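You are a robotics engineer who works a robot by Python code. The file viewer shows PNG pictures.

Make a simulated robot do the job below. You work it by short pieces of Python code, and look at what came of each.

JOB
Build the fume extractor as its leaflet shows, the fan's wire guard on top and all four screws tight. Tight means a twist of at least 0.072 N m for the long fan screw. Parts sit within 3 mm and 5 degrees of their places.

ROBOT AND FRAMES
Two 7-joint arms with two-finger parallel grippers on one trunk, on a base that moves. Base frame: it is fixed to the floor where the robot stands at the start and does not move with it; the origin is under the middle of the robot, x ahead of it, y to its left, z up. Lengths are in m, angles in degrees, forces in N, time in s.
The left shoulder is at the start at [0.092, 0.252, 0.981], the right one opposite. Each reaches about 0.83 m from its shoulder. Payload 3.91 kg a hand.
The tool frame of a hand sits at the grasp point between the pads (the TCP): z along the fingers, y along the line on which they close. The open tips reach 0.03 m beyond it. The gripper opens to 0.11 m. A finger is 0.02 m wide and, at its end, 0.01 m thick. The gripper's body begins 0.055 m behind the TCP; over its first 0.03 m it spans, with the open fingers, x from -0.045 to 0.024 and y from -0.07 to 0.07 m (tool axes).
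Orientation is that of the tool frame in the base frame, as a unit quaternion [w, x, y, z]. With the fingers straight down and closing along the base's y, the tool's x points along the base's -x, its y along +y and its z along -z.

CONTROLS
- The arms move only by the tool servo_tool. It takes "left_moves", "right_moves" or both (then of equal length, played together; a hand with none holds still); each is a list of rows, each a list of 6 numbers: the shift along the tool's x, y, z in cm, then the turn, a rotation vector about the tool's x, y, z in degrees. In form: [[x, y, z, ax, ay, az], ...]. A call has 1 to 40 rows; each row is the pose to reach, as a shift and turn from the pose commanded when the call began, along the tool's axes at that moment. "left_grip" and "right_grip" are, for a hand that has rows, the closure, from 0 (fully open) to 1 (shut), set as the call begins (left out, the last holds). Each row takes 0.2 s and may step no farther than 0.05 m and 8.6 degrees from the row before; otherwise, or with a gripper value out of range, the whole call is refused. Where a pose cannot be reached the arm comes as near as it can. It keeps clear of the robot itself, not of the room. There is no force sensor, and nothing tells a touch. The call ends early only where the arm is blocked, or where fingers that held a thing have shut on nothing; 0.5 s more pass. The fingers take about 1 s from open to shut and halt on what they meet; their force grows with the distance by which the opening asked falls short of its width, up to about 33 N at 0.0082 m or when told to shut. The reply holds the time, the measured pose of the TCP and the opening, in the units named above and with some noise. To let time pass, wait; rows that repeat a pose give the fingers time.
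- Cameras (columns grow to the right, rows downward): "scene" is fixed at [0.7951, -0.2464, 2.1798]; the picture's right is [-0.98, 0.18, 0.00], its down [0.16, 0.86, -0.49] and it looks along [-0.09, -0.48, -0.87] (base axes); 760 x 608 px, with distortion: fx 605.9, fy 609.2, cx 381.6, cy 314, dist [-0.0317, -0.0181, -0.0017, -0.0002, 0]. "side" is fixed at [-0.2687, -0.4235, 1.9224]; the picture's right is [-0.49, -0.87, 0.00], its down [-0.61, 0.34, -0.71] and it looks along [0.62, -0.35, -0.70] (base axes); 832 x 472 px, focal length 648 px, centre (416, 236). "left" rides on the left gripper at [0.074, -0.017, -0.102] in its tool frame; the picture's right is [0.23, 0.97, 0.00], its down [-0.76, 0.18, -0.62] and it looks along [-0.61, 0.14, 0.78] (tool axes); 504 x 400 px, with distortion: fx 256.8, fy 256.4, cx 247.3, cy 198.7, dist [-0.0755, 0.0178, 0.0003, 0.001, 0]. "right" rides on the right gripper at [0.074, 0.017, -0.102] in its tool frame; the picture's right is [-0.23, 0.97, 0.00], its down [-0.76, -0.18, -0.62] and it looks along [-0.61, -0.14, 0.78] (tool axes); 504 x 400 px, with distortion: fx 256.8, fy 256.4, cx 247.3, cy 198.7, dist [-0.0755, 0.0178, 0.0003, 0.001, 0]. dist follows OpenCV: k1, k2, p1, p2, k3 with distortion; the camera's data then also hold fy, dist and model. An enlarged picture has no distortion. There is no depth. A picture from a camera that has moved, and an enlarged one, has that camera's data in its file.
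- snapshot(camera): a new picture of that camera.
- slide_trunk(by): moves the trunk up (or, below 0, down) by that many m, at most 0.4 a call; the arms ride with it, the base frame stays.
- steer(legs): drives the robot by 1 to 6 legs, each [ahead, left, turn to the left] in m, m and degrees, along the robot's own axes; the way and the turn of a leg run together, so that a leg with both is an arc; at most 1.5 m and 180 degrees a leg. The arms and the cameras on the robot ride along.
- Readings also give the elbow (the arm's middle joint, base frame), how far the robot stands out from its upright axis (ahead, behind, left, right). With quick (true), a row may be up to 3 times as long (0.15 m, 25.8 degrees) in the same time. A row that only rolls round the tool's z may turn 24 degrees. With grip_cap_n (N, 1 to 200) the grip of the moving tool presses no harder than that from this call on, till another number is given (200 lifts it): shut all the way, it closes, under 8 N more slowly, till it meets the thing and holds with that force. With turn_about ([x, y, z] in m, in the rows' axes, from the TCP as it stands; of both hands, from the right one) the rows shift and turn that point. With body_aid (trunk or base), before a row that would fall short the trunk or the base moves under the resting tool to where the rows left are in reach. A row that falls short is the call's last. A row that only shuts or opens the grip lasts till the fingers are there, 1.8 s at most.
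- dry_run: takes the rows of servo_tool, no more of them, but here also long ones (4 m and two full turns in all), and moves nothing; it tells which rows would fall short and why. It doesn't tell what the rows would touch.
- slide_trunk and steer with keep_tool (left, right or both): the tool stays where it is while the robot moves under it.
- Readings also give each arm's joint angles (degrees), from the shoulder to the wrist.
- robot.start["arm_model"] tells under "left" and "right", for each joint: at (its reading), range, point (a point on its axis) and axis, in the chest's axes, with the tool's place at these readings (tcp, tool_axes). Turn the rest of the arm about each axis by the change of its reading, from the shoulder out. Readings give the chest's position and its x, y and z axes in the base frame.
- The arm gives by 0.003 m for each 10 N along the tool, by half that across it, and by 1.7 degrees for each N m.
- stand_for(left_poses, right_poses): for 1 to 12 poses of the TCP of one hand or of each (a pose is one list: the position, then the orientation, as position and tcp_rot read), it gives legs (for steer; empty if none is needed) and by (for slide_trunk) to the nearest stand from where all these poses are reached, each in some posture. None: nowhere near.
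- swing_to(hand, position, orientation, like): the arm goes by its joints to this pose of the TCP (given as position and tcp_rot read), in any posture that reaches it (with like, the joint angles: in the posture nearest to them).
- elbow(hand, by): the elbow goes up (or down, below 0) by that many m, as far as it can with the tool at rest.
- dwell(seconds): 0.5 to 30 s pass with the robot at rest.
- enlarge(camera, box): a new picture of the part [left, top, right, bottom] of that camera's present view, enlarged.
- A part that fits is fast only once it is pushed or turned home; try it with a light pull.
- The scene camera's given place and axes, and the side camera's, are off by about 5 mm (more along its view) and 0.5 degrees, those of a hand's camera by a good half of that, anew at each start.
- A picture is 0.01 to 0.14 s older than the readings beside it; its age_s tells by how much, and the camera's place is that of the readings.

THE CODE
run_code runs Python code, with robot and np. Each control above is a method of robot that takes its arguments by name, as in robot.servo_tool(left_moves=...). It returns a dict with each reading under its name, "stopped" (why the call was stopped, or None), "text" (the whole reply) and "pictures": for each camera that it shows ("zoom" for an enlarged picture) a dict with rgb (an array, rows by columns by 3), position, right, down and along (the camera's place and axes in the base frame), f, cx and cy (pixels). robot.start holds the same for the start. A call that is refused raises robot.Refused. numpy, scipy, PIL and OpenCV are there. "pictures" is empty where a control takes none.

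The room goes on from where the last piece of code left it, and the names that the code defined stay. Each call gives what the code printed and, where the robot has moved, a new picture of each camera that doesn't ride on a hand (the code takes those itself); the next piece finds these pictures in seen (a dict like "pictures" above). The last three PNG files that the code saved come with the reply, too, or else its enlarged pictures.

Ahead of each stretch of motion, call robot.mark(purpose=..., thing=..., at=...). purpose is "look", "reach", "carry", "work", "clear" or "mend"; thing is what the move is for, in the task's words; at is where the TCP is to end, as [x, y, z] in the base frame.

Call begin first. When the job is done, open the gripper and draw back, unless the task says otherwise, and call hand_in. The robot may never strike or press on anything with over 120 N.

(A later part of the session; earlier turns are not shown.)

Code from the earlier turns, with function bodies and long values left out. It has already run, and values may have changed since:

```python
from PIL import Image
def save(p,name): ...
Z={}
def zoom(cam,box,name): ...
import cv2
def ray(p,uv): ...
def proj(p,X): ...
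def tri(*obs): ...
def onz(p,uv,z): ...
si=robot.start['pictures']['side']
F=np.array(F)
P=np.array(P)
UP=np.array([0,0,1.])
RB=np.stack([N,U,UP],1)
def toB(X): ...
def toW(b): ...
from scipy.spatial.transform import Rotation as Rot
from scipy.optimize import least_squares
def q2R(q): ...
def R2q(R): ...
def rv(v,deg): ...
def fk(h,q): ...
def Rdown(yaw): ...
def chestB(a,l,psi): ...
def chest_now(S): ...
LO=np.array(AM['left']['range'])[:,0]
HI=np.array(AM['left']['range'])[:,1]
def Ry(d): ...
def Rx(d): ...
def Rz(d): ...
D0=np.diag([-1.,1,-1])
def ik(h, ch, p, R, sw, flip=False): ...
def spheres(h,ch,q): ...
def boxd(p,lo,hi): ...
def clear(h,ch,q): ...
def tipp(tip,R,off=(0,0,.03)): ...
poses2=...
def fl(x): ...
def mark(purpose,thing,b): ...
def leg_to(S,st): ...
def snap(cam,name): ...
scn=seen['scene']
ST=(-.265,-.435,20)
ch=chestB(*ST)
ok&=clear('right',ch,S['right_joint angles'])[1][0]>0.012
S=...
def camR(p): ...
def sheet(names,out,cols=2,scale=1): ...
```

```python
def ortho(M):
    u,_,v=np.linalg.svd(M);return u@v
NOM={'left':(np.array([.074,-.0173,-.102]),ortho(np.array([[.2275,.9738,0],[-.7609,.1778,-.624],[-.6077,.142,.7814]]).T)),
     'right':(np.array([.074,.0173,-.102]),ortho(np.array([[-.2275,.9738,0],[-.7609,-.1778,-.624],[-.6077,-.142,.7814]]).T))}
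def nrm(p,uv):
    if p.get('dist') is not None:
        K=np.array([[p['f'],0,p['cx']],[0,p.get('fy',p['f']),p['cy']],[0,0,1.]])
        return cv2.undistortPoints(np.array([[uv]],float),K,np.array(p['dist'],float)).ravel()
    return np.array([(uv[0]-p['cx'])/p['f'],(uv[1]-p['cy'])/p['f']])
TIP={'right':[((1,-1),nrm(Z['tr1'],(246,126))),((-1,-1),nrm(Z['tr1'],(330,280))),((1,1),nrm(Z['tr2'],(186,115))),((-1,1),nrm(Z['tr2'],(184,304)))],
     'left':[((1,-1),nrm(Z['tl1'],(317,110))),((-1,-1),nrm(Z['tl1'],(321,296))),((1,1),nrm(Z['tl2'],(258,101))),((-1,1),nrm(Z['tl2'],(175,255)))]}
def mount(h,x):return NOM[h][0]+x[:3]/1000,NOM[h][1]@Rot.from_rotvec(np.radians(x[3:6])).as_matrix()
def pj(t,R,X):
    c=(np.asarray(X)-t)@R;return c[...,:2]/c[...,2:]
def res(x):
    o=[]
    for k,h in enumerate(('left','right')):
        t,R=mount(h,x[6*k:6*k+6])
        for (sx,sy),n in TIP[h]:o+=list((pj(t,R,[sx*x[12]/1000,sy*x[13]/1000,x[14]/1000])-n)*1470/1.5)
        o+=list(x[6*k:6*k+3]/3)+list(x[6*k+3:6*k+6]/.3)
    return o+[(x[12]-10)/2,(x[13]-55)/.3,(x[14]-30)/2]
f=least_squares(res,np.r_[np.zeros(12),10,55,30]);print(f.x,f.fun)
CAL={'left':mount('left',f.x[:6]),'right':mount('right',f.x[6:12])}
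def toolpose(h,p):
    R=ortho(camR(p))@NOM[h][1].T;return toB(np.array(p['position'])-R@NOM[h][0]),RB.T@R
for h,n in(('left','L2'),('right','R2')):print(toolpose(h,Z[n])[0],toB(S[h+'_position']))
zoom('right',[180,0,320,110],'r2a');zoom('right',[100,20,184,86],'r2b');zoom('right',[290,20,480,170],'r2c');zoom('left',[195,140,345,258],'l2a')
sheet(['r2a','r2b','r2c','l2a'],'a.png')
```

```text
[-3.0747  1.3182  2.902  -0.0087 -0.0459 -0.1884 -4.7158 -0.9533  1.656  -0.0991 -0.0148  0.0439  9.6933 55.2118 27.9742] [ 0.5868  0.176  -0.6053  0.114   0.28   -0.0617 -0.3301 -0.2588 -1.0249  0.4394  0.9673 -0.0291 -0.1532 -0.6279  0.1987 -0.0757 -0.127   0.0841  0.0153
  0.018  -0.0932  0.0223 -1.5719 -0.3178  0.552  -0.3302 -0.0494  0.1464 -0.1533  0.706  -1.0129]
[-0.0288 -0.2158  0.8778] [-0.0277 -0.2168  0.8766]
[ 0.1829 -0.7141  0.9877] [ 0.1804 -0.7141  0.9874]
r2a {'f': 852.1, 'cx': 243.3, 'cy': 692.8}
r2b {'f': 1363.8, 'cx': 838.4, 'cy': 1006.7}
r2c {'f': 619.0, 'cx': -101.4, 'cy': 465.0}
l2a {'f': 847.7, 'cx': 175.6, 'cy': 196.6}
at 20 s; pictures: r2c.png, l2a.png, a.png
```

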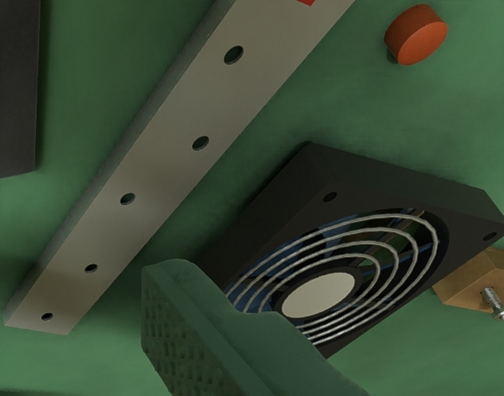

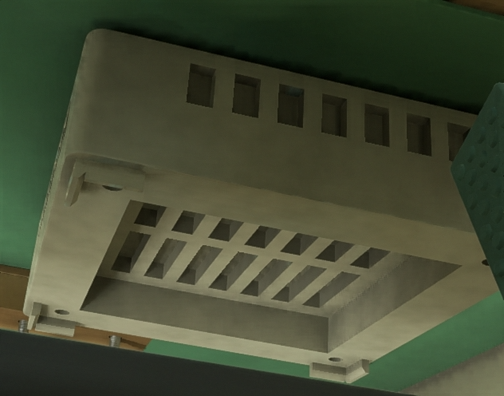

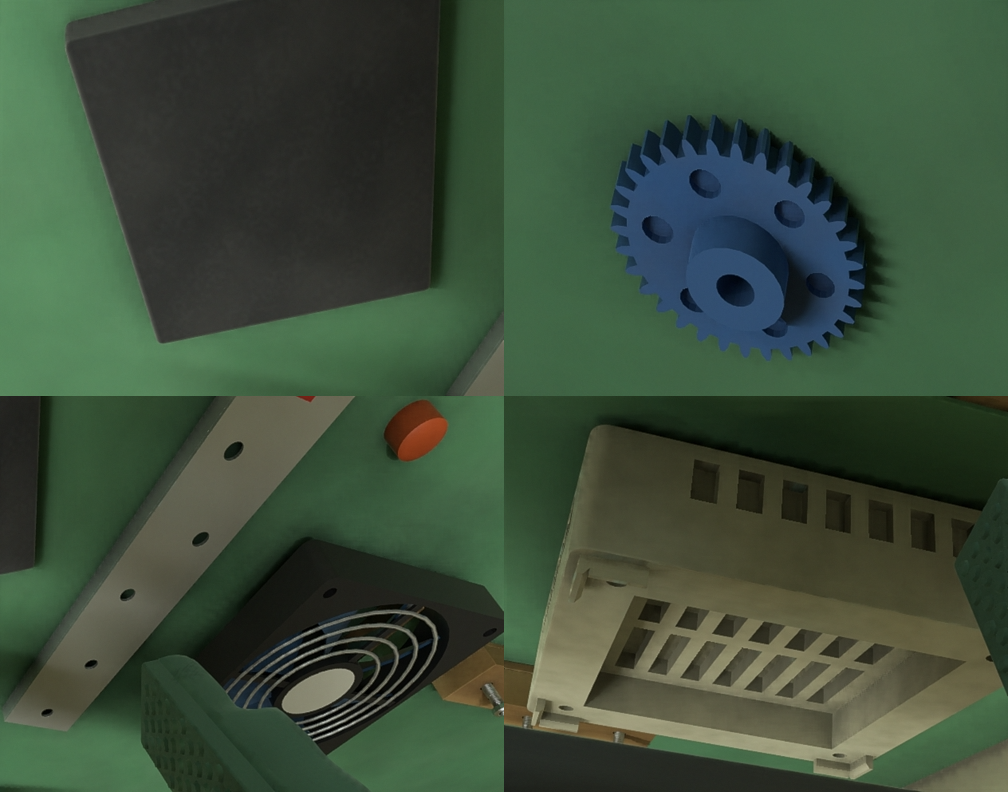

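```python
Z['r1a']=Z['w1']
OBS=[]
def add(cam,name,**pts):
    p=Z[name]
    pose=toolpose(cam,p) if cam in('left','right') else (toB(p['position']),RB.T@ortho(camR(p)))
    for k,uv in pts.items():OBS.append((cam,name,k,nrm(p,uv),p['f'],pose))
add('scene','sc_h',hFL=(131,252),hFR=(421,87),hNR=(562,350),hNL=(266,527),kFL=(155,257),kFR=(415,110),kNR=(539,346),kNL=(276,501))
add('side','si_h',hFL=(303,82),hFR=(461,176),hNR=(276,299),hNL=(117,199),kFR=(443,178),kNR=(275,287),kNL=(136,197),s1=(553,56),s2=(618,91),s3=(683,129),s4=(752,166),wg=(648,387))
add('scene','sc_s',s1=(145,366),s2=(248,309),s3=(349,253),s4=(449,197),wg=(708,393))
add('scene','sc_f',fFL=(119,252),fFR=(355,124),fNR=(488,327),fNL=(248,462),hub=(303,289),g1=(477,44),g2=(517,124),g3=(590,197),g4=(602,278),g5=(678,328),g6=(737,457))
add('side','si_f',fFL=(305,82),fFR=(488,181),fNR=(322,312),fNL=(139,206),hub=(314,193),g1=(635,270),g2=(566,315),g3=(513,381),g4=(433,409))
add('scene','sc_p',p0=(201,330),p1=(318,163),p2=(508,264),p3=(395,433),bg=(524,90))
add('side','si_p',p0=(282,117),p1=(502,152),p2=(461,313),p3=(233,274),bg=(656,273),g5=(79,147))
add('right','r1a',g1=(235,260.5),g2=(258,239),g3=(270.5,209),g4=(306.5,188),g5=(313,154.5),g6=(373,97),hub=(392,267),fNR=(377,227),p1=(88,206),p2=(39,118))
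add('right','r2a',p0=(430,289),p1=(160,344),p2=(66,44))
add('right','r2b',bg=(231,290))
add('right','r2c',g1=(47,316),g2=(91,268),g3=(127,199),g4=(200,143),g5=(233,55),hub=(318,295),fNR=(329,197),fNL=(490,237))
add('left','l2a',hFR=(62,312),hFL=(335,359),hNR=(112,187),kFR=(80,310),kFL=(329,352),kNR=(131,200),kNL=(460,265))
X0={}
def BA(verbose=True,sig=1.0):
    global CAL,LM,FIX,TIPG,BAX
    names=sorted({o[2] for o in OBS if sum(1 for q in OBS if q[2]==o[2])>1});ob=[o for o in OBS if o[2] in names]
    x0=np.r_[np.zeros(24),10,55,30,0]
    for n in names:
        A=np.zeros((3,3));b=np.zeros(3)
        for cam,_,k,nn,ff,(t,R) in ob:
            if k!=n:continue
            if cam in NOM:t,R=t+R@NOM[cam][0],R@NOM[cam][1]
            d=R@np.r_[nn,1];d/=np.linalg.norm(d);M=np.eye(3)-np.outer(d,d);A+=M;b+=M@t
        x0=np.r_[x0,np.linalg.solve(A,b)*1000]
    ix={n:28+3*i for i,n in enumerate(names)}
    def res(x):
        m={'left':mount('left',x[:6]),'right':mount('right',x[6:12])};o=[]
        fx={c:(x[k:k+3]/1000,Rot.from_rotvec(np.radians(x[k+3:k+6])).as_matrix()) for c,k in(('scene',12),('side',18))}
        for cam,_,k,nn,ff,(t,R) in ob:
            a,b=m[cam] if cam in m else fx[cam]
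            o+=list((pj(t+R@a,R@b,x[ix[k]:ix[k]+3]/1000)-nn)*ff/sig)
        for k,h in enumerate(('left','right')):
            for (sx,sy),n in TIP[h]:o+=list((pj(*m[h],np.array([x[27]+sx*x[24],sy*x[25],x[26]])/1000)-n)*1470/1.5)
            o+=list((NOM[h][1].T@x[6*k:6*k+3])/[3,3,5])+list(x[6*k+3:6*k+6]/.3)
        for k in(12,18):o+=list(x[k:k+3]/[5,5,9])+list(x[k+3:k+6]/.5)
        return np.array(o+[(x[24]-10)/2,(x[25]-55.2)/.5,(x[26]-30)/3,x[27]/1])
    f=least_squares(res,x0);x=f.x;BAX=x;sd=np.sqrt(np.diag(np.linalg.inv(f.jac.T@f.jac)))
    CAL={'left':mount('left',x[:6]),'right':mount('right',x[6:12])};TIPG=x[24:28]/1000
    FIX={c:(x[k:k+3]/1000,Rot.from_rotvec(np.radians(x[k+3:k+6])).as_matrix()) for c,k in(('scene',12),('side',18))}
    LM={n:x[ix[n]:ix[n]+3]/1000 for n in names}
    r=f.fun[:2*len(ob)].reshape(-1,2)*sig;print('rms',np.sqrt((r**2).mean()),[(o[1],o[2],np.round(e,1)) for o,e in zip(ob,r) if np.hypot(*e)>1.8])
    for n,k in(('left',0),('right',6),('scene',12),('side',18)):print(n,np.round(x[k:k+6],2),np.round(sd[k:k+6],2))
    print('tip',x[24:28],sd[24:28])
    if verbose:
        for n in names:print(n,LM[n],np.round(sd[ix[n]:ix[n]+3],1))
BA()
```

```text
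rms 0.4575841681363074 [('si_p', 'p2', array([-1.9,  1.4]))]
left [-2.16  1.62  2.01  0.18 -0.15 -0.17] [1.03 0.56 1.78 0.2  0.19 0.08]
right [-3.74 -0.88  0.84  0.02 -0.02 -0.02] [1.   0.35 1.77 0.11 0.12 0.06]
scene [ 1.65 -1.7  -3.35 -0.1  -0.02  0.11] [3.86 4.18 2.5  0.15 0.15 0.08]
side [-1.59  2.73  2.84  0.06  0.22  0.19] [3.44 3.83 3.   0.15 0.13 0.06]
tip [ 9.74   55.5309 28.06    0.8462] [0.1003 0.461  1.8515 0.8403]
bg [ 0.2583 -0.7879  0.8166] [1.2 0.5 1.9]
fFL [ 0.3056 -0.3895  0.8394] [1.3 0.5 2. ]
fFR [ 0.306  -0.4949  0.8391] [1.3 0.5 2. ]
fNL [ 0.2004 -0.3901  0.8397] [1.3 0.5 1.9]
fNR [ 0.2008 -0.495   0.8392] [1.2 0.5 1.8]
g1 [ 0.326  -0.5599  0.8108] [1.3 0.6 2. ]
g2 [ 0.2853 -0.5551  0.8109] [1.2 0.5 1.9]
g3 [ 0.2411 -0.5632  0.8106] [1.2 0.5 1.9]
g4 [ 0.2075 -0.5487  0.8109] [1.2 0.5 1.8]
g5 [ 0.1728 -0.5628  0.8106] [1.2 0.5 1.8]
g6 [ 0.1138 -0.5537  0.8104] [1.2 0.6 1.9]
hFL [ 0.1582 -0.1092  0.8402] [1.4 0.6 1.9]
hFR [ 0.1579 -0.2144  0.8404] [1.3 0.5 1.9]
hNL [ 0.0529 -0.1095  0.8404] [1.5 0.6 2. ]
hNR [ 0.053  -0.2148  0.841 ] [1.3 0.3 1.8]
hub [ 0.2529 -0.4424  0.8396] [1.2 0.5 1.9]
kFL [ 0.1524 -0.1148  0.84  ] [1.4 0.6 1.9]
kFR [ 0.1519 -0.2091  0.8404] [1.3 0.5 1.9]
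kNL [ 0.0585 -0.1156  0.8408] [1.4 0.5 1.8]
kNR [ 0.0579 -0.209   0.8411] [1.4 0.4 1.8]
p0 [ 0.237  -0.6163  0.8118] [1.2 0.5 1.9]
p1 [ 0.2776 -0.698   0.8116] [1.2 0.5 1.9]
p2 [ 0.1962 -0.7383  0.8114] [1.2 0.5 1.9]
p3 [ 0.1561 -0.6571  0.8127] [1.2 0.6 1.9]
s1 [ 0.2423 -0.1826  0.8399] [1.4 0.6 2.1]
s2 [ 0.2424 -0.2247  0.8403] [1.4 0.5 2. ]
s3 [ 0.2424 -0.2664  0.8399] [1.4 0.5 2. ]
s4 [ 0.243  -0.3086  0.8399] [1.3 0.5 2. ]
wg [ 0.13   -0.356   0.8166] [1.3 0.5 1.9]
at 20 s; pictures: none, as the robot has not moved
```

```python
from scipy.interpolate import PchipInterpolator
def pose(h):return toolpose(h,robot.snapshot(camera=h)['pictures'][h])
def swivel(h,S):
    ch=chest_now(S);sp=spheres(h,ch,S[h+'_joint angles']);sh=sp['sh'][0];w=(sp['w1'][0]+sp['w2'][0])/2
    n=(w-sh)/np.linalg.norm(w-sh);m=-UP+n*n[2];m/=np.linalg.norm(m);e=sp['el'][0]-sh
    return (1 if h=='left' else -1)*np.degrees(np.arctan2(e@np.cross(n,m),e@m))
def plan(way,v=.04,w=7.5,start=None,nmin=1):
    # way: {hand:[(p,R),...]} bench frame, equal lengths
    st={h:(start[h] if start else pose(h)) for h in way};K={h:[st[h]]+list(way[h]) for h in way};n=len(next(iter(K.values())))
    c=[0]
    for i in range(1,n):c.append(c[-1]+max(.3,max(max(np.linalg.norm(np.array(K[h][i][0])-K[h][i-1][0])/v,np.degrees(Rot.from_matrix(K[h][i][1]@K[h][i-1][1].T).magnitude())/w) for h in K)))
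    I={h:PchipInterpolator(c,[np.r_[p,Rot.from_matrix(st[h][1].T@R).as_rotvec()] for p,R in K[h]]) for h in K}
    m=max(nmin,int(np.ceil(c[-1]+(1.2 if c[-1]>1 else 0))))
    while True:
        wt=np.minimum(1,np.minimum(np.arange(1,m+1)/2,np.arange(m,0,-1)/2.6));s=np.cumsum(wt)/wt.sum()*c[-1]
        out={h:[(x[:3],st[h][1]@Rot.from_rotvec(x[3:]).as_matrix()) for x in I[h](s)] for h in K}
        if all(np.linalg.norm(a[0]-b[0])<.049 and np.degrees(Rot.from_matrix(a[1]@b[1].T).magnitude())<8.4 for h in K for a,b in zip([st[h]]+out[h],out[h])):return st,out
        m+=1
def check(pl,sw=None):
    st,out=pl;ch=chest_now(S);worst=1
    for h in out:
        s0=swivel(h,S) if sw is None else sw;cw=[];cs=[];qs=[];lo=[]
        for p,R in out[h]:
            q=ik(h,ch,p,R,s0)
            if q is None:print(h,'out of reach',p);return -1
            a,b=clear(h,ch,q);cw.append(a);cs.append(b);qs.append(q);lo.append(min((round(float(c[2]-r),3),k) for k,(c,r) in spheres(h,ch,q).items()))
        qs=np.array(qs);print(h,len(qs),'rows sw',round(s0),'wall',min(cw),'shelf',min(cs),'low',min(lo),'margin',np.round(np.minimum(qs-LO,HI-qs).min(0)))
        worst=min(worst,min(cw)[0],min(cs)[0])
    return worst
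def rows(pl):
    st,out=pl
    return {h+'_moves':[fl(np.r_[st[h][1].T@(p-st[h][0])*100,np.degrees(Rot.from_matrix(st[h][1].T@R).as_rotvec())]) for p,R in out[h]] for h in out}
def report(h,tgt=None):
    p,R=pose(h);s=f"{h} p {p} open {S[h+'_opening']} q {S[h+'_joint angles']} sw {swivel(h,S):.0f} {clear(h,chest_now(S),S[h+'_joint angles'])}"
    if tgt is not None:s+=f"\n   err mm {np.round((p-tgt[0])*1000,2)} deg {np.round(np.degrees(Rot.from_matrix(R@tgt[1].T).as_rotvec()),2)}"
    print(s);return p,R
def run(pl,**kw):
    global S
    S=robot.servo_tool(**rows(pl),**kw)
    if S['stopped']:print('STOPPED',S['text'])
    for h in pl[1]:report(h,pl[1][h][-1])
    return S
TZ=.028
def T(tip,R):return (np.array(tip,float)-R[:,2]*TZ,R)
padc=np.mean([LM['p%d'%i] for i in range(4)],0);Rp=Rz(26.4)@D0
pl=plan({'right':[T([.212,-.682,.875],Rz(26.4)@Ry(-19)@D0),T([padc[0],padc[1],.835],Rz(26.4)@Ry(-10)@D0),T([padc[0],padc[1],.820],Rp)]},v=.03,w=5)
print(robot.dry_run(**rows(pl))['text'])
if check(pl)>.012:
    mark('reach','filter pad',[padc[0],padc[1],.835]);run(pl);print(S['text']);print(pose('left'))
    snap('right','R3');zoom('right',[110,40,390,260],'r3a')
```

```text
every row is in reach
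right 9 rows sw 47 wall (0.601, 'sh') shelf (0.018, 'w1') low (0.893, 'b1') margin [ 63.  63. 125.  11. 115.  12. 162.]
right p [ 0.2172 -0.6768  0.8489] open 0.1102 q [16.4, 38.4, -6.9, 105.8, 39.9, -103.3, 9.1] sw 46 ((0.6, 'sh'), (0.02, 'w1'))
   err mm [0.45 0.65 0.88] deg [-0.1  -0.24  0.07]
clock: 21.7
left_position: [0.9732, -0.5663, 0.878]
left_tcp_rot: [0.181, 0.534, 0.817, -0.117]
left_opening: 0.11
left_joint angles: [-2.0, 3.6, -24.7, 134.2, -5.0, -96.2, 4.7]
left_elbow: [0.8557, -0.2256, 0.9132]
right_position: [0.6351, -0.9617, 0.8489]
right_tcp_rot: [0.001, 0.359, 0.933, -0.002]
right_opening: 0.1102
right_joint angles: [16.4, 38.4, -6.9, 105.8, 39.9, -103.3, 9.1]
right_elbow: [0.3896, -0.7806, 0.9892]
right joints allow a turn about the tool's z of: [180.0, -200.0]
trunk travel left (down, up): [-0.5, 0.015]
robot x, y, heading: [0.6788, -0.4257, -48.2]
stands out: [0.417, 0.28, 0.33, 0.531]
chest position: [0.6803, -0.4202, 1.2495]
chest axes: [[0.6537, -0.7335, -0.1862], [0.7466, 0.6653, 0.0], [0.1239, -0.139, 0.9825]]
(array([-0.0272, -0.2168,  0.8779]), array([[-0.9064, -0.0362,  0.4208],
       [-0.031 ,  0.9993,  0.0192],
       [-0.4212,  0.0044, -0.907 ]]))
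r3a {'f': 440.6, 'cx': 247.5, 'cy': 286.9}
at 22 s; pictures: scene, side, R3.png, r3a.png
```

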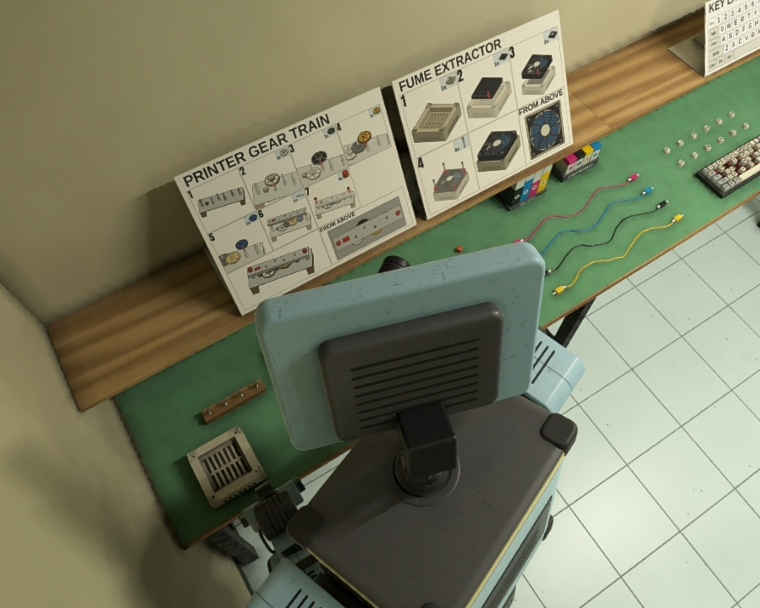

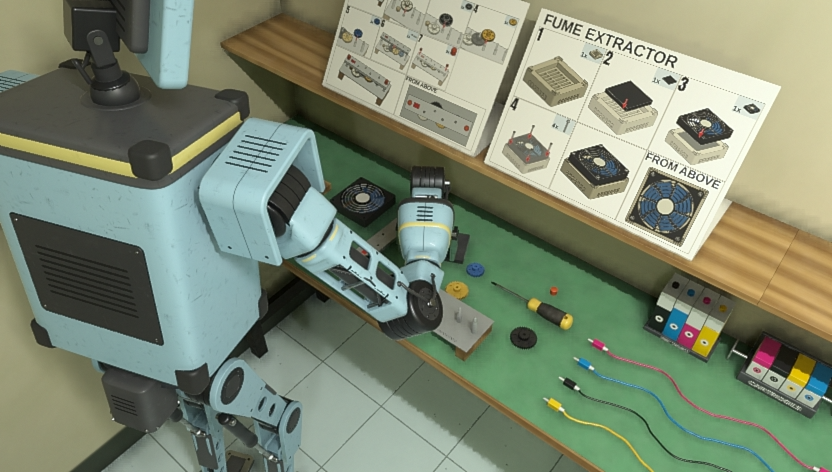

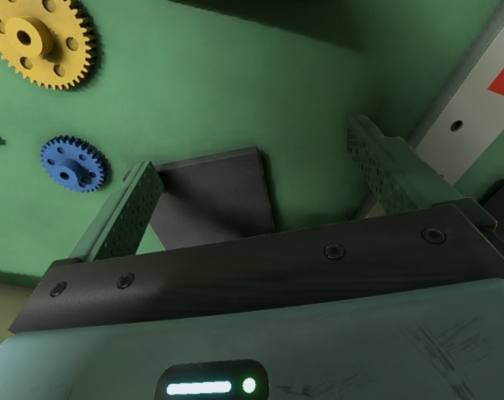

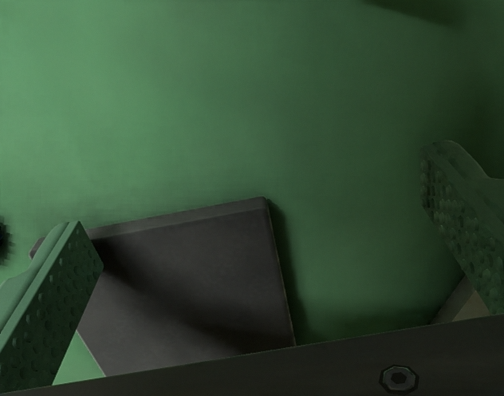

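```python
def cpose(cam,p):
    if cam in CAL:
        t,R=toolpose(cam,p);a,b=CAL[cam]
    else:
        t,R=toB(p['position']),RB.T@ortho(camR(p));a,b=FIX[cam]
    return t+R@a,R@b
def atz(cam,name,uv,z):
    t,R=cpose(cam,Z[name]);d=R@np.r_[nrm(Z[name],uv),1];return t+d*(z-t[2])/d[2]
def px(cam,name,X):
    p=Z[name];t,R=cpose(cam,p);q=dict(p);q.update(position=t,right=R[:,0],down=R[:,1],along=R[:,2]);return proj(q,X)
print([atz('right','r3a',uv,.8117) for uv in[(267,207),(29,255),(296,345),(105,375)]])
print('blue',atz('right','R3',(65,175),.8166),LM['bg'],'plate',atz('right','R3',(457,126),.8108),LM['g4'])
print([np.round(p+R[:,2]*TZ,3) for p,R in pl[1]['right']])
zoom('right',[120,130,290,264],'r3b');zoom('right',[30,125,130,204],'r3c');zoom('right',[415,85,499,151],'r3d');zoom('right',[0,0,110,87],'r3e')
sheet(['r3b','r3c','r3d','r3e'],'a.png')
zoom('side',[340,160,540,300],'w1')
```

```text
[array([ 0.2181, -0.6697,  0.8117]), array([ 0.2589, -0.7526,  0.8117]), array([ 0.2822, -0.6392,  0.8117]), array([ 0.3234, -0.7221,  0.8117])]
blue [ 0.2591 -0.7877  0.8166] [ 0.2583 -0.7879  0.8166] plate [ 0.1733 -0.561   0.8108] [ 0.2075 -0.5487  0.8109]
[array([ 0.197, -0.703,  0.948]), array([ 0.203, -0.694,  0.921]), array([ 0.208, -0.687,  0.897]), array([ 0.212, -0.682,  0.874]), array([ 0.215, -0.679,  0.851]), array([ 0.217, -0.677,  0.834]), array([ 0.217, -0.677,  0.825]), array([ 0.217, -0.677,  0.821]), array([ 0.217, -0.677,  0.82 ])]
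r3b {'f': 738.9, 'cx': 377.9, 'cy': 202.9}
r3c {'f': 1166.9, 'cx': 1045.9, 'cy': 362.8}
r3d {'f': 1342.7, 'cx': -904.7, 'cy': 646.0}
r3e {'f': 1009.0, 'cx': 1061.3, 'cy': 851.2}
w1 {'f': 2186.1, 'cx': 335.1, 'cy': 256.2}
at 22 s; pictures: r3e.png, a.png, w1.png
```

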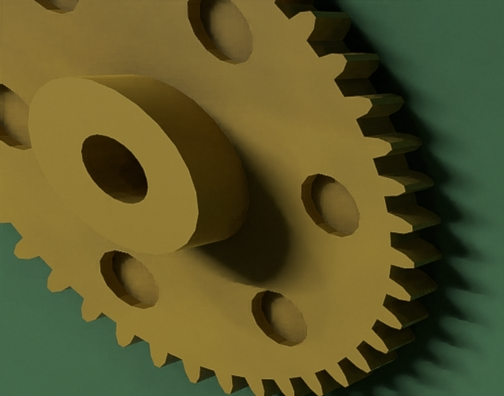

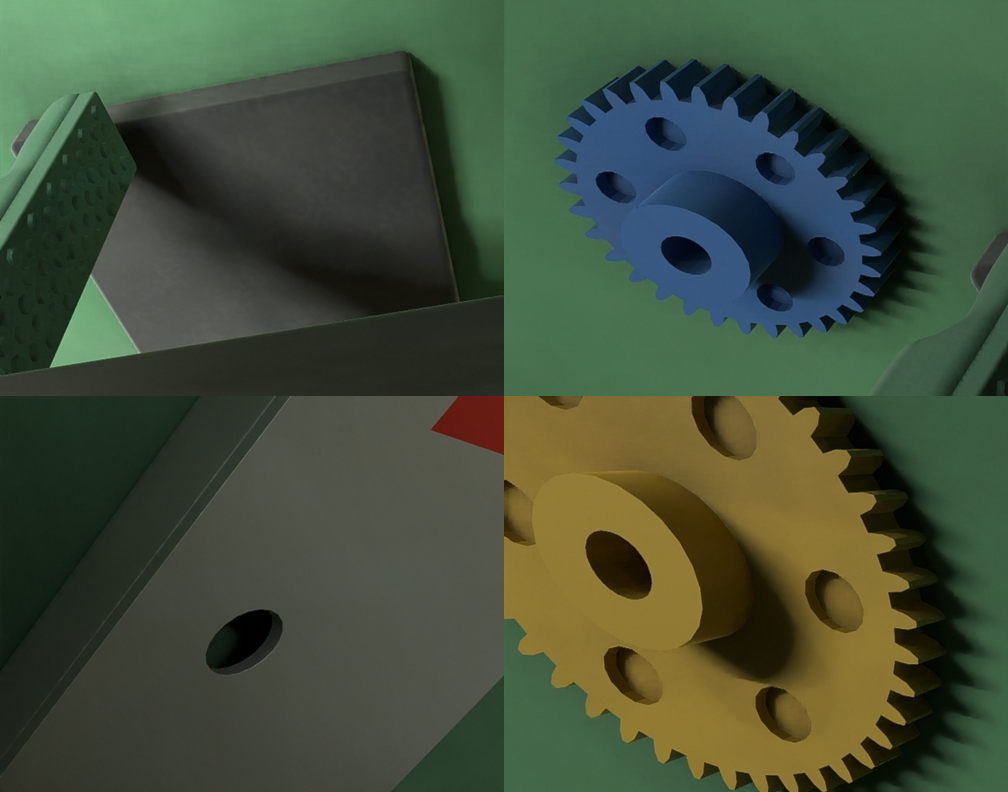

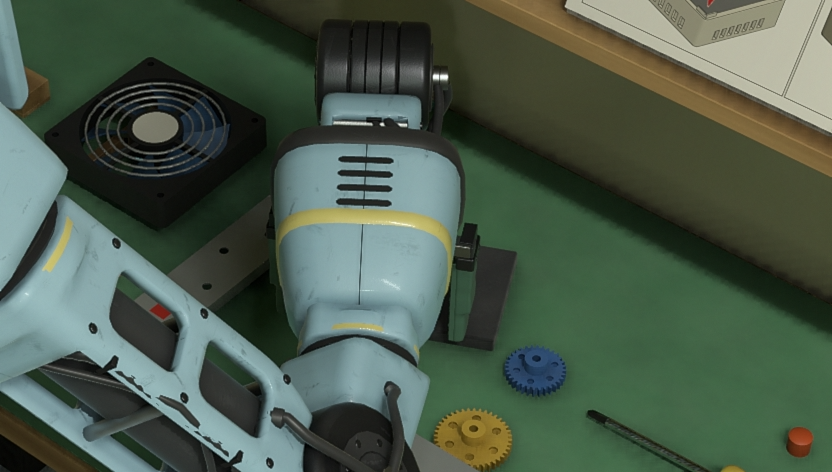

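```python
Z['si3']=Z['w1']
add('right','r3c',bg=(182,255));add('right','r3d',g5=(244,246));add('right','r3e',yg=(114.5,169));add('scene','sc_p',yg=(640,224));add('side','si_p',yg=(546,396))
BA(False);print({k:LM[k] for k in('p0','p1','bg','hFR','hub')})
zt=np.mean([LM['p%d'%i][2] for i in range(3)])
a,b,c,d=[atz('right','r3b',uv,zt) for uv in[(412,68),(11,148),(459,302),(139,353)]];print(a,b,c,d,np.linalg.norm(a-b))
yw=np.degrees([np.arctan2(*(c-a)[1::-1]),np.arctan2(*(d-b)[1::-1]),np.arctan2(*(a-b)[1::-1])-np.pi/2]);print(yw);yw=yw.mean()
padc=(a+b)/2+Rz(yw)@[.0455,0,0];print(padc,atz('side','si3',(517,251),zt),padc+Rz(yw)@[.0455,-.0455,0])
Rp=Rz(yw)@D0
pl=plan({'right':[T([padc[0]-.002,padc[1],.819],Rp),T([padc[0],padc[1],zt-.0048],Rp)]},v=.02,w=5)
if check(pl)>.012:
    mark('reach','filter pad',[padc[0],padc[1],.835]);run(pl)
    snap('right','R3');zoom('right',[110,40,390,260],'r4a')
```

```text
rms 0.49090514656653983 [('si_p', 'p2', array([-2.1,  1.7]))]
left [-3.17  1.62  4.26  0.11 -0.12 -0.17] [0.89 0.54 0.73 0.19 0.18 0.08]
right [-4.7  -0.92  3.14 -0.06 -0.04  0.  ] [0.86 0.28 0.63 0.1  0.09 0.05]
scene [ 2.   -1.6  -0.22 -0.08 -0.09  0.12] [3.74 4.07 1.55 0.15 0.14 0.08]
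side [-1.79  2.57  6.51  0.07  0.24  0.16] [3.34 3.76 2.28 0.14 0.12 0.06]
tip [ 9.6736 55.1328 29.3079  0.2226] [0.0961 0.4307 1.2277 0.719 ]
{'p0': array([ 0.2388, -0.6156,  0.8107]), 'p1': array([ 0.2793, -0.6971,  0.8105]), 'bg': array([ 0.26  , -0.787 ,  0.8155]), 'hFR': array([ 0.1597, -0.2141,  0.8391]), 'hub': array([ 0.2546, -0.4419,  0.8386])}
[ 0.2184 -0.6692  0.8104] [ 0.2588 -0.7519  0.8104] [ 0.2831 -0.639   0.8104] [ 0.3245 -0.7215  0.8104] 0.09197490073851759
[25.0649 24.8215 26.0607]
[ 0.2797 -0.6911  0.8104] [ 0.3413 -0.7129  0.8104] [ 0.3403 -0.7128  0.8104]
right 5 rows sw 46 wall (0.6, 'sh') shelf (0.018, 'w1') low (0.879, 'b1') margin [ 85.  61. 136.  42. 123.  12. 164.]
right p [ 0.2792 -0.6904  0.833 ] open 0.1102 q [26.7, 37.2, -10.0, 88.9, 39.2, -99.1, 2.4] sw 44 ((0.6, 'sh'), (0.034, 'f1'))
   err mm [-0.52  0.72 -0.63] deg [ 0.13  0.4  -0.17]
r4a {'f': 440.6, 'cx': 247.5, 'cy': 286.9}
at 23 s; pictures: scene, side, R3.png, r4a.png
```

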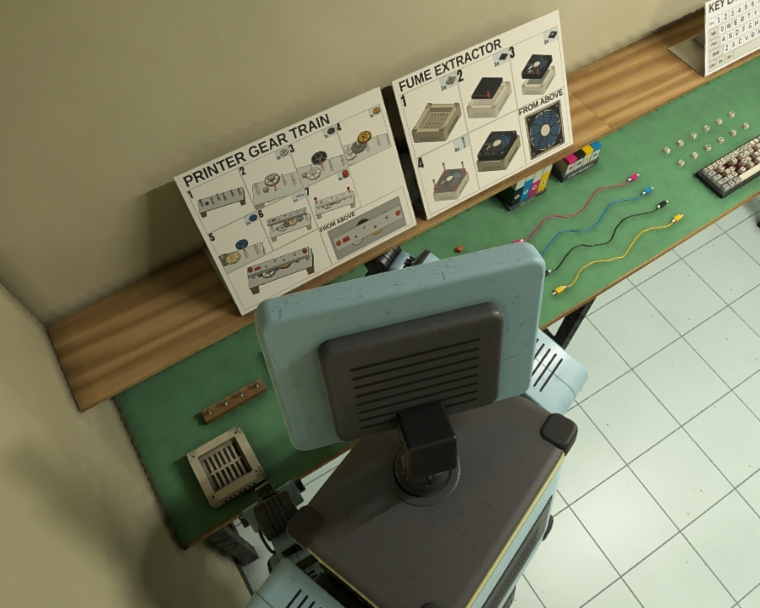

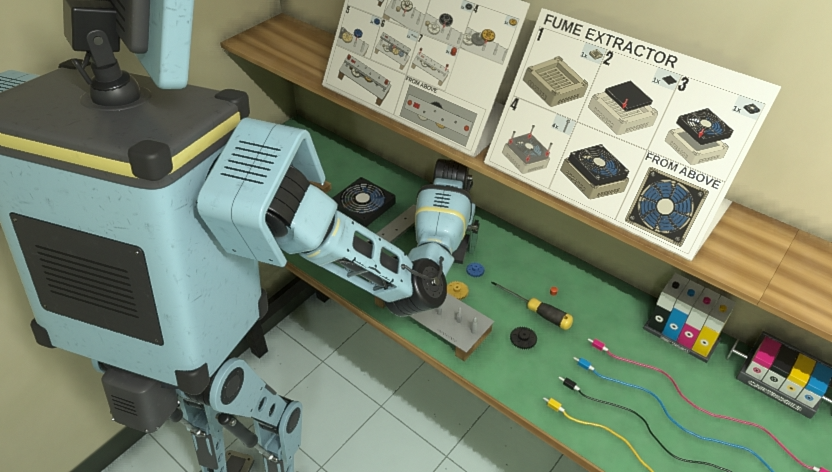

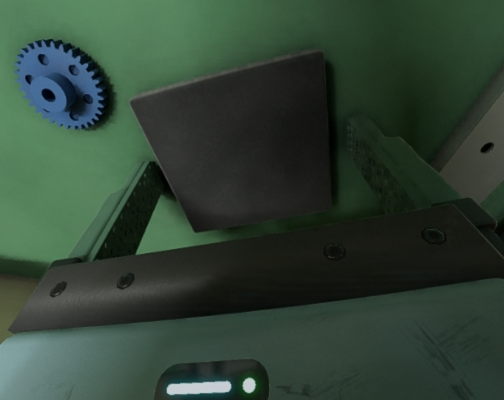

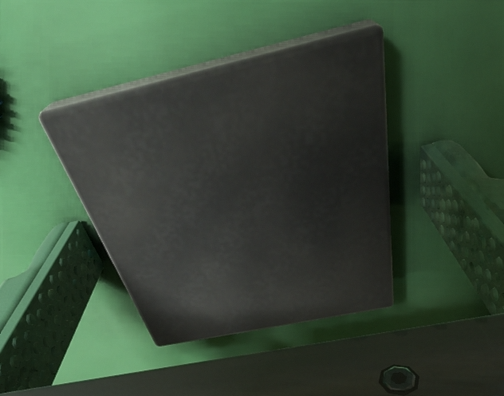

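```python
TZ=.0296
Q=np.array([atz('right','r4a',uv,zt) for uv in[(383,26),(38,115),(157,347),(394,305)]]);print(Q,Q.mean(0),[np.linalg.norm(Q[i]-Q[i-1]) for i in range(4)])
zoom('right',[5,35,125,130],'r4b')
pl=plan({'right':[T([Q.mean(0)[0],Q.mean(0)[1],zt-.0052],Rp)]},nmin=4)
run(pl,right_grip=1,grip_cap_n=14)
zoom('right',[110,40,390,260],'r5a')
```

```text
[[ 0.2195 -0.6696  0.8104]
 [ 0.2582 -0.7523  0.8104]
 [ 0.3412 -0.7136  0.8104]
 [ 0.3016 -0.6308  0.8104]] [ 0.2801 -0.6916  0.8104] [np.float64(0.0908237377101593), np.float64(0.09133497535852507), np.float64(0.09159410835177019), np.float64(0.09175600142069087)]
r4b {'f': 942.1, 'cx': 963.5, 'cy': 652.6}
right p [ 0.2804 -0.6921  0.8331] open 0.0915 q [26.7, 37.5, -10.0, 89.0, 39.2, -99.0, 2.0] sw 44 ((0.6, 'sh'), (0.032, 'f1'))
   err mm [ 0.22 -0.58 -1.72] deg [0.02 0.06 0.14]
r5a {'f': 440.6, 'cx': 247.5, 'cy': 286.9}
at 24 s; pictures: scene, side, r4b.png, r5a.png
```

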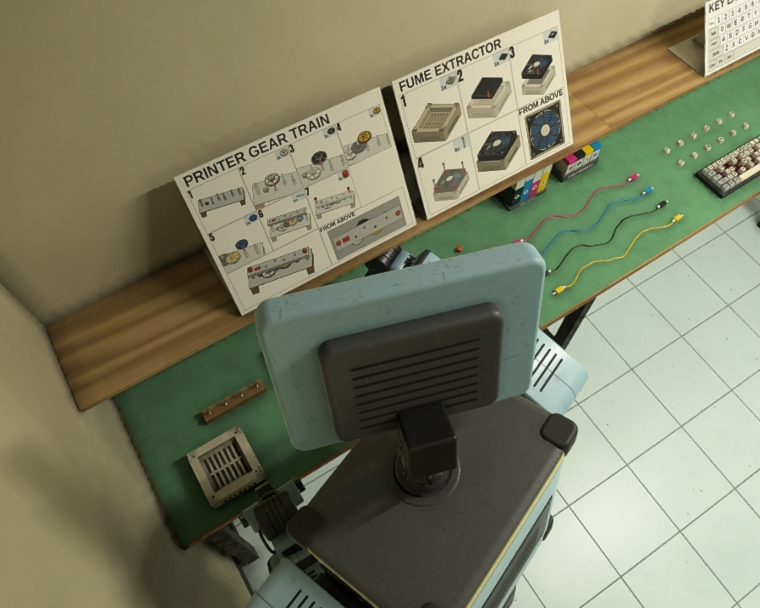

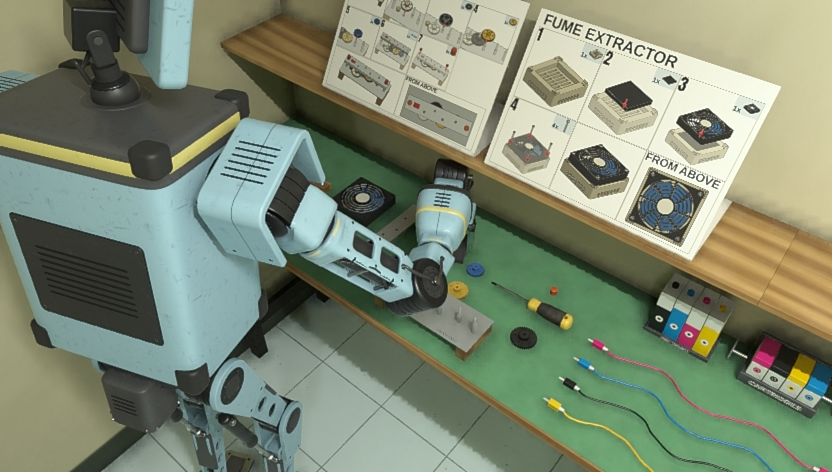

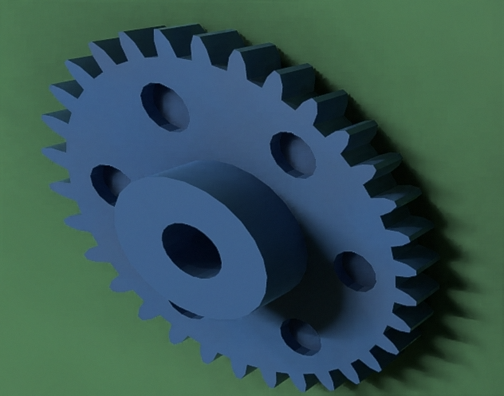

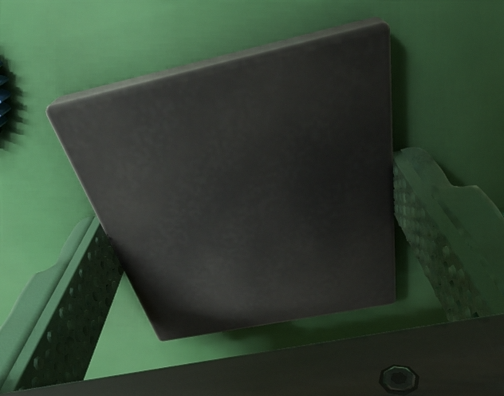

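```python
def reading(h):
    p,R=pose(h);return (p+toB(S[h+'_position']))/2,RB.T@q2R(S[h+'_tcp_rot'])
CMD={h:reading(h) for h in('left','right')};RES={'left':[],'right':[]}
def logres():
    for h in CMD:
        p,R=reading(h);RES[h].append(np.r_[(p-CMD[h][0])*1000,np.degrees(Rot.from_matrix(R@CMD[h][1].T).as_rotvec())])
def sync(h,n=4):
    m=np.mean(RES[h][-n:],0);CMD[h]=(CMD[h][0]+m[:3]/1000,Rot.from_rotvec(np.radians(m[3:])).as_matrix()@CMD[h][1]);RES[h]=[r-m for r in RES[h]]
def PL(way,**k):return plan(way,start=CMD,**k)
def report(h):
    print(f"{h} cmd {CMD[h][0]} open {S[h+'_opening']} q {S[h+'_joint angles']} sw {swivel(h,S):.0f} {clear(h,chest_now(S),S[h+'_joint angles'])}\n   read-cmd {np.round(RES[h][-1],2)}")
def run(pl,quiet=False,**kw):
    global S
    S=robot.servo_tool(**rows(pl),**kw)
    for h in pl[1]:CMD[h]=pl[1][h][-1]
    logres()
    if S['stopped']:print('STOPPED',S['text'])
    if not quiet:
        for h in pl[1]:report(h)
    return S['stopped'] is None
def zoom(cam,box,name,sv=True):
    p=robot.enlarge(camera=cam,box=[int(round(b)) for b in box])['pictures']['zoom']
    if cam in CMD:p['tool']=CMD[cam]
    if sv:save(p,name+'.png')
    Z[name]=p;return p
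def snap(cam,name,sv=True):
    p=robot.snapshot(camera=cam)['pictures'][cam]
    if cam in CMD:p['tool']=CMD[cam]
    if sv:save(p,name+'.png')
    Z[name]=p;return p
def cpose(cam,p):
    if cam in CAL:
        t,R=p.get('tool') or toolpose(cam,p);a,b=CAL[cam]
    else:
        t,R=toB(p['position']),RB.T@ortho(camR(p));a,b=FIX[cam]
    return t+R@a,R@b
logres()
HC=np.mean([LM[k] for k in('hFL','hFR','hNL','hNR')],0);print(HC)
pl=PL({'right':[T([.272,-.69,.815],Rz(26)@Ry(-2)@D0),T([.228,-.665,.833],Rz(28)@Ry(-12)@D0),T([.175,-.58,.877],Rz(45)@Ry(-12)@D0),T([.118,-.38,.885],Rz(72)@Ry(-4)@D0),T([HC[0],HC[1],.868],Rz(90)@D0)]},v=.04,w=6)
print(robot.dry_run(**rows(pl))['text'])
if check(pl)>.010:
    mark('carry','filter pad',[HC[0],HC[1],.87]);run(pl)
    snap('right','R');snap('left','L')
```

```text
[ 0.1074 -0.1617  0.8392]
every row is in reach
right 17 rows sw 44 wall (0.085, 'box') shelf (0.015, 'w1') low (0.892, 'b1') margin [ 76.   7.  83.  18. 119.   6. 159.]
right cmd [ 0.1074 -0.1617  0.8976] open 0.0914 q [68.9, -14.9, -69.9, 55.7, 48.7, -93.2, -6.3] sw 51 ((0.085, 'box'), (0.061, 'w1'))
   read-cmd [ 1.04 -0.64  0.67  0.09 -0.13 -0.04]
at 28 s; pictures: scene, side, R.png, L.png
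```

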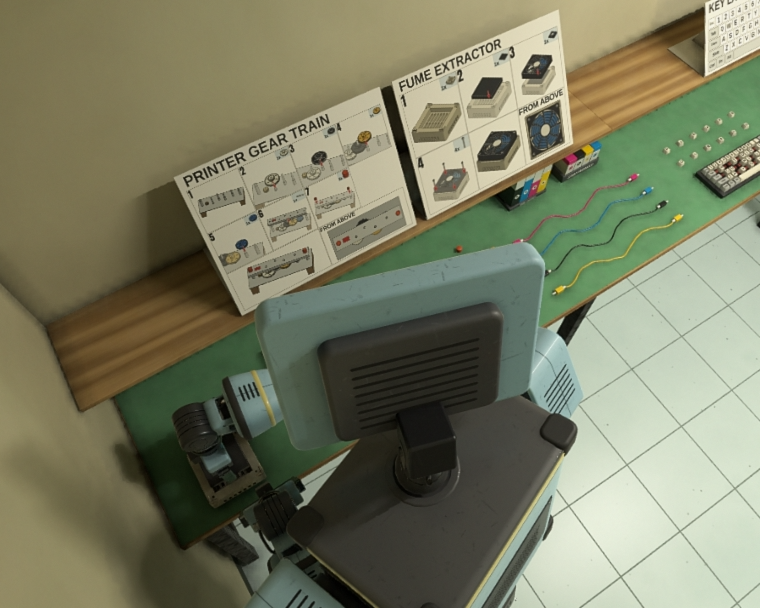

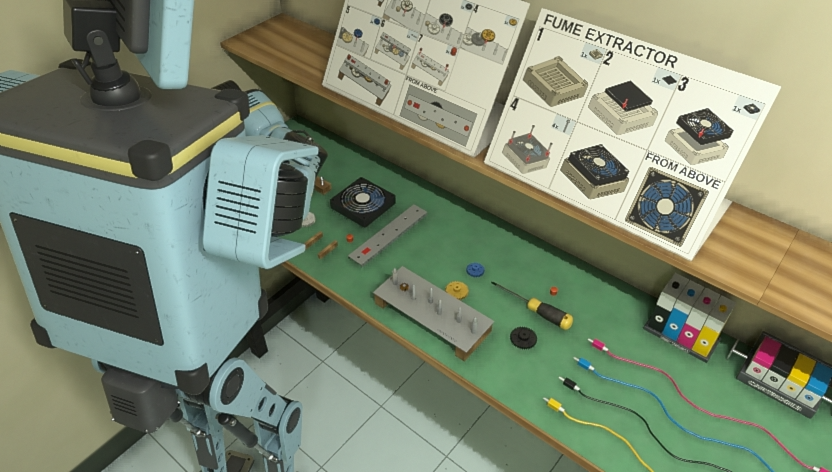

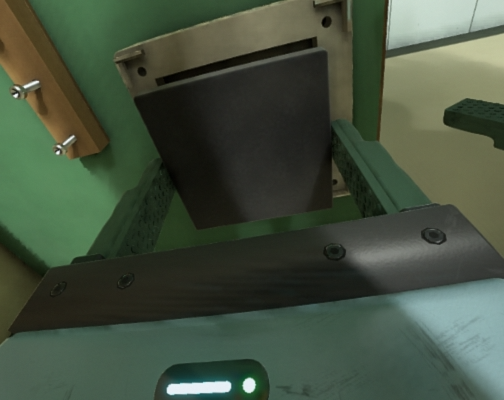

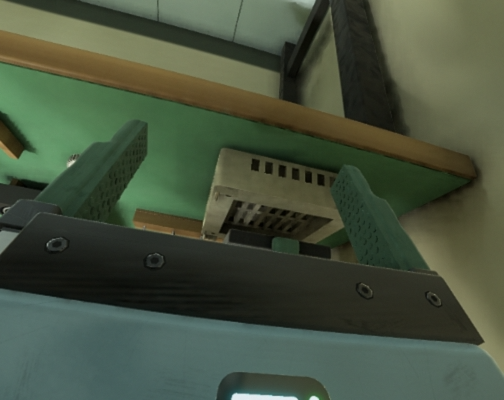

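```python
sync('right',2)
zoom('right',[105,40,189,106],'r6a',0);zoom('right',[280,0,364,66],'r6b',0);zoom('right',[290,160,374,226],'r6c',0);zoom('right',[0,70,120,165],'r6d',0)
sheet(['r6a','r6b','r6c','r6d'],'a.png')
zoom('right',[160,180,244,246],'r6e',0);zoom('right',[420,85,504,151],'r6f',0);zoom('left',[195,160,345,278],'l6a',0);zoom('right',[110,40,390,260],'r6g',0)
sheet(['r6e','r6f','l6a','r6g'],'b.png')
```

```text
at 28 s; pictures: a.png, b.png
```

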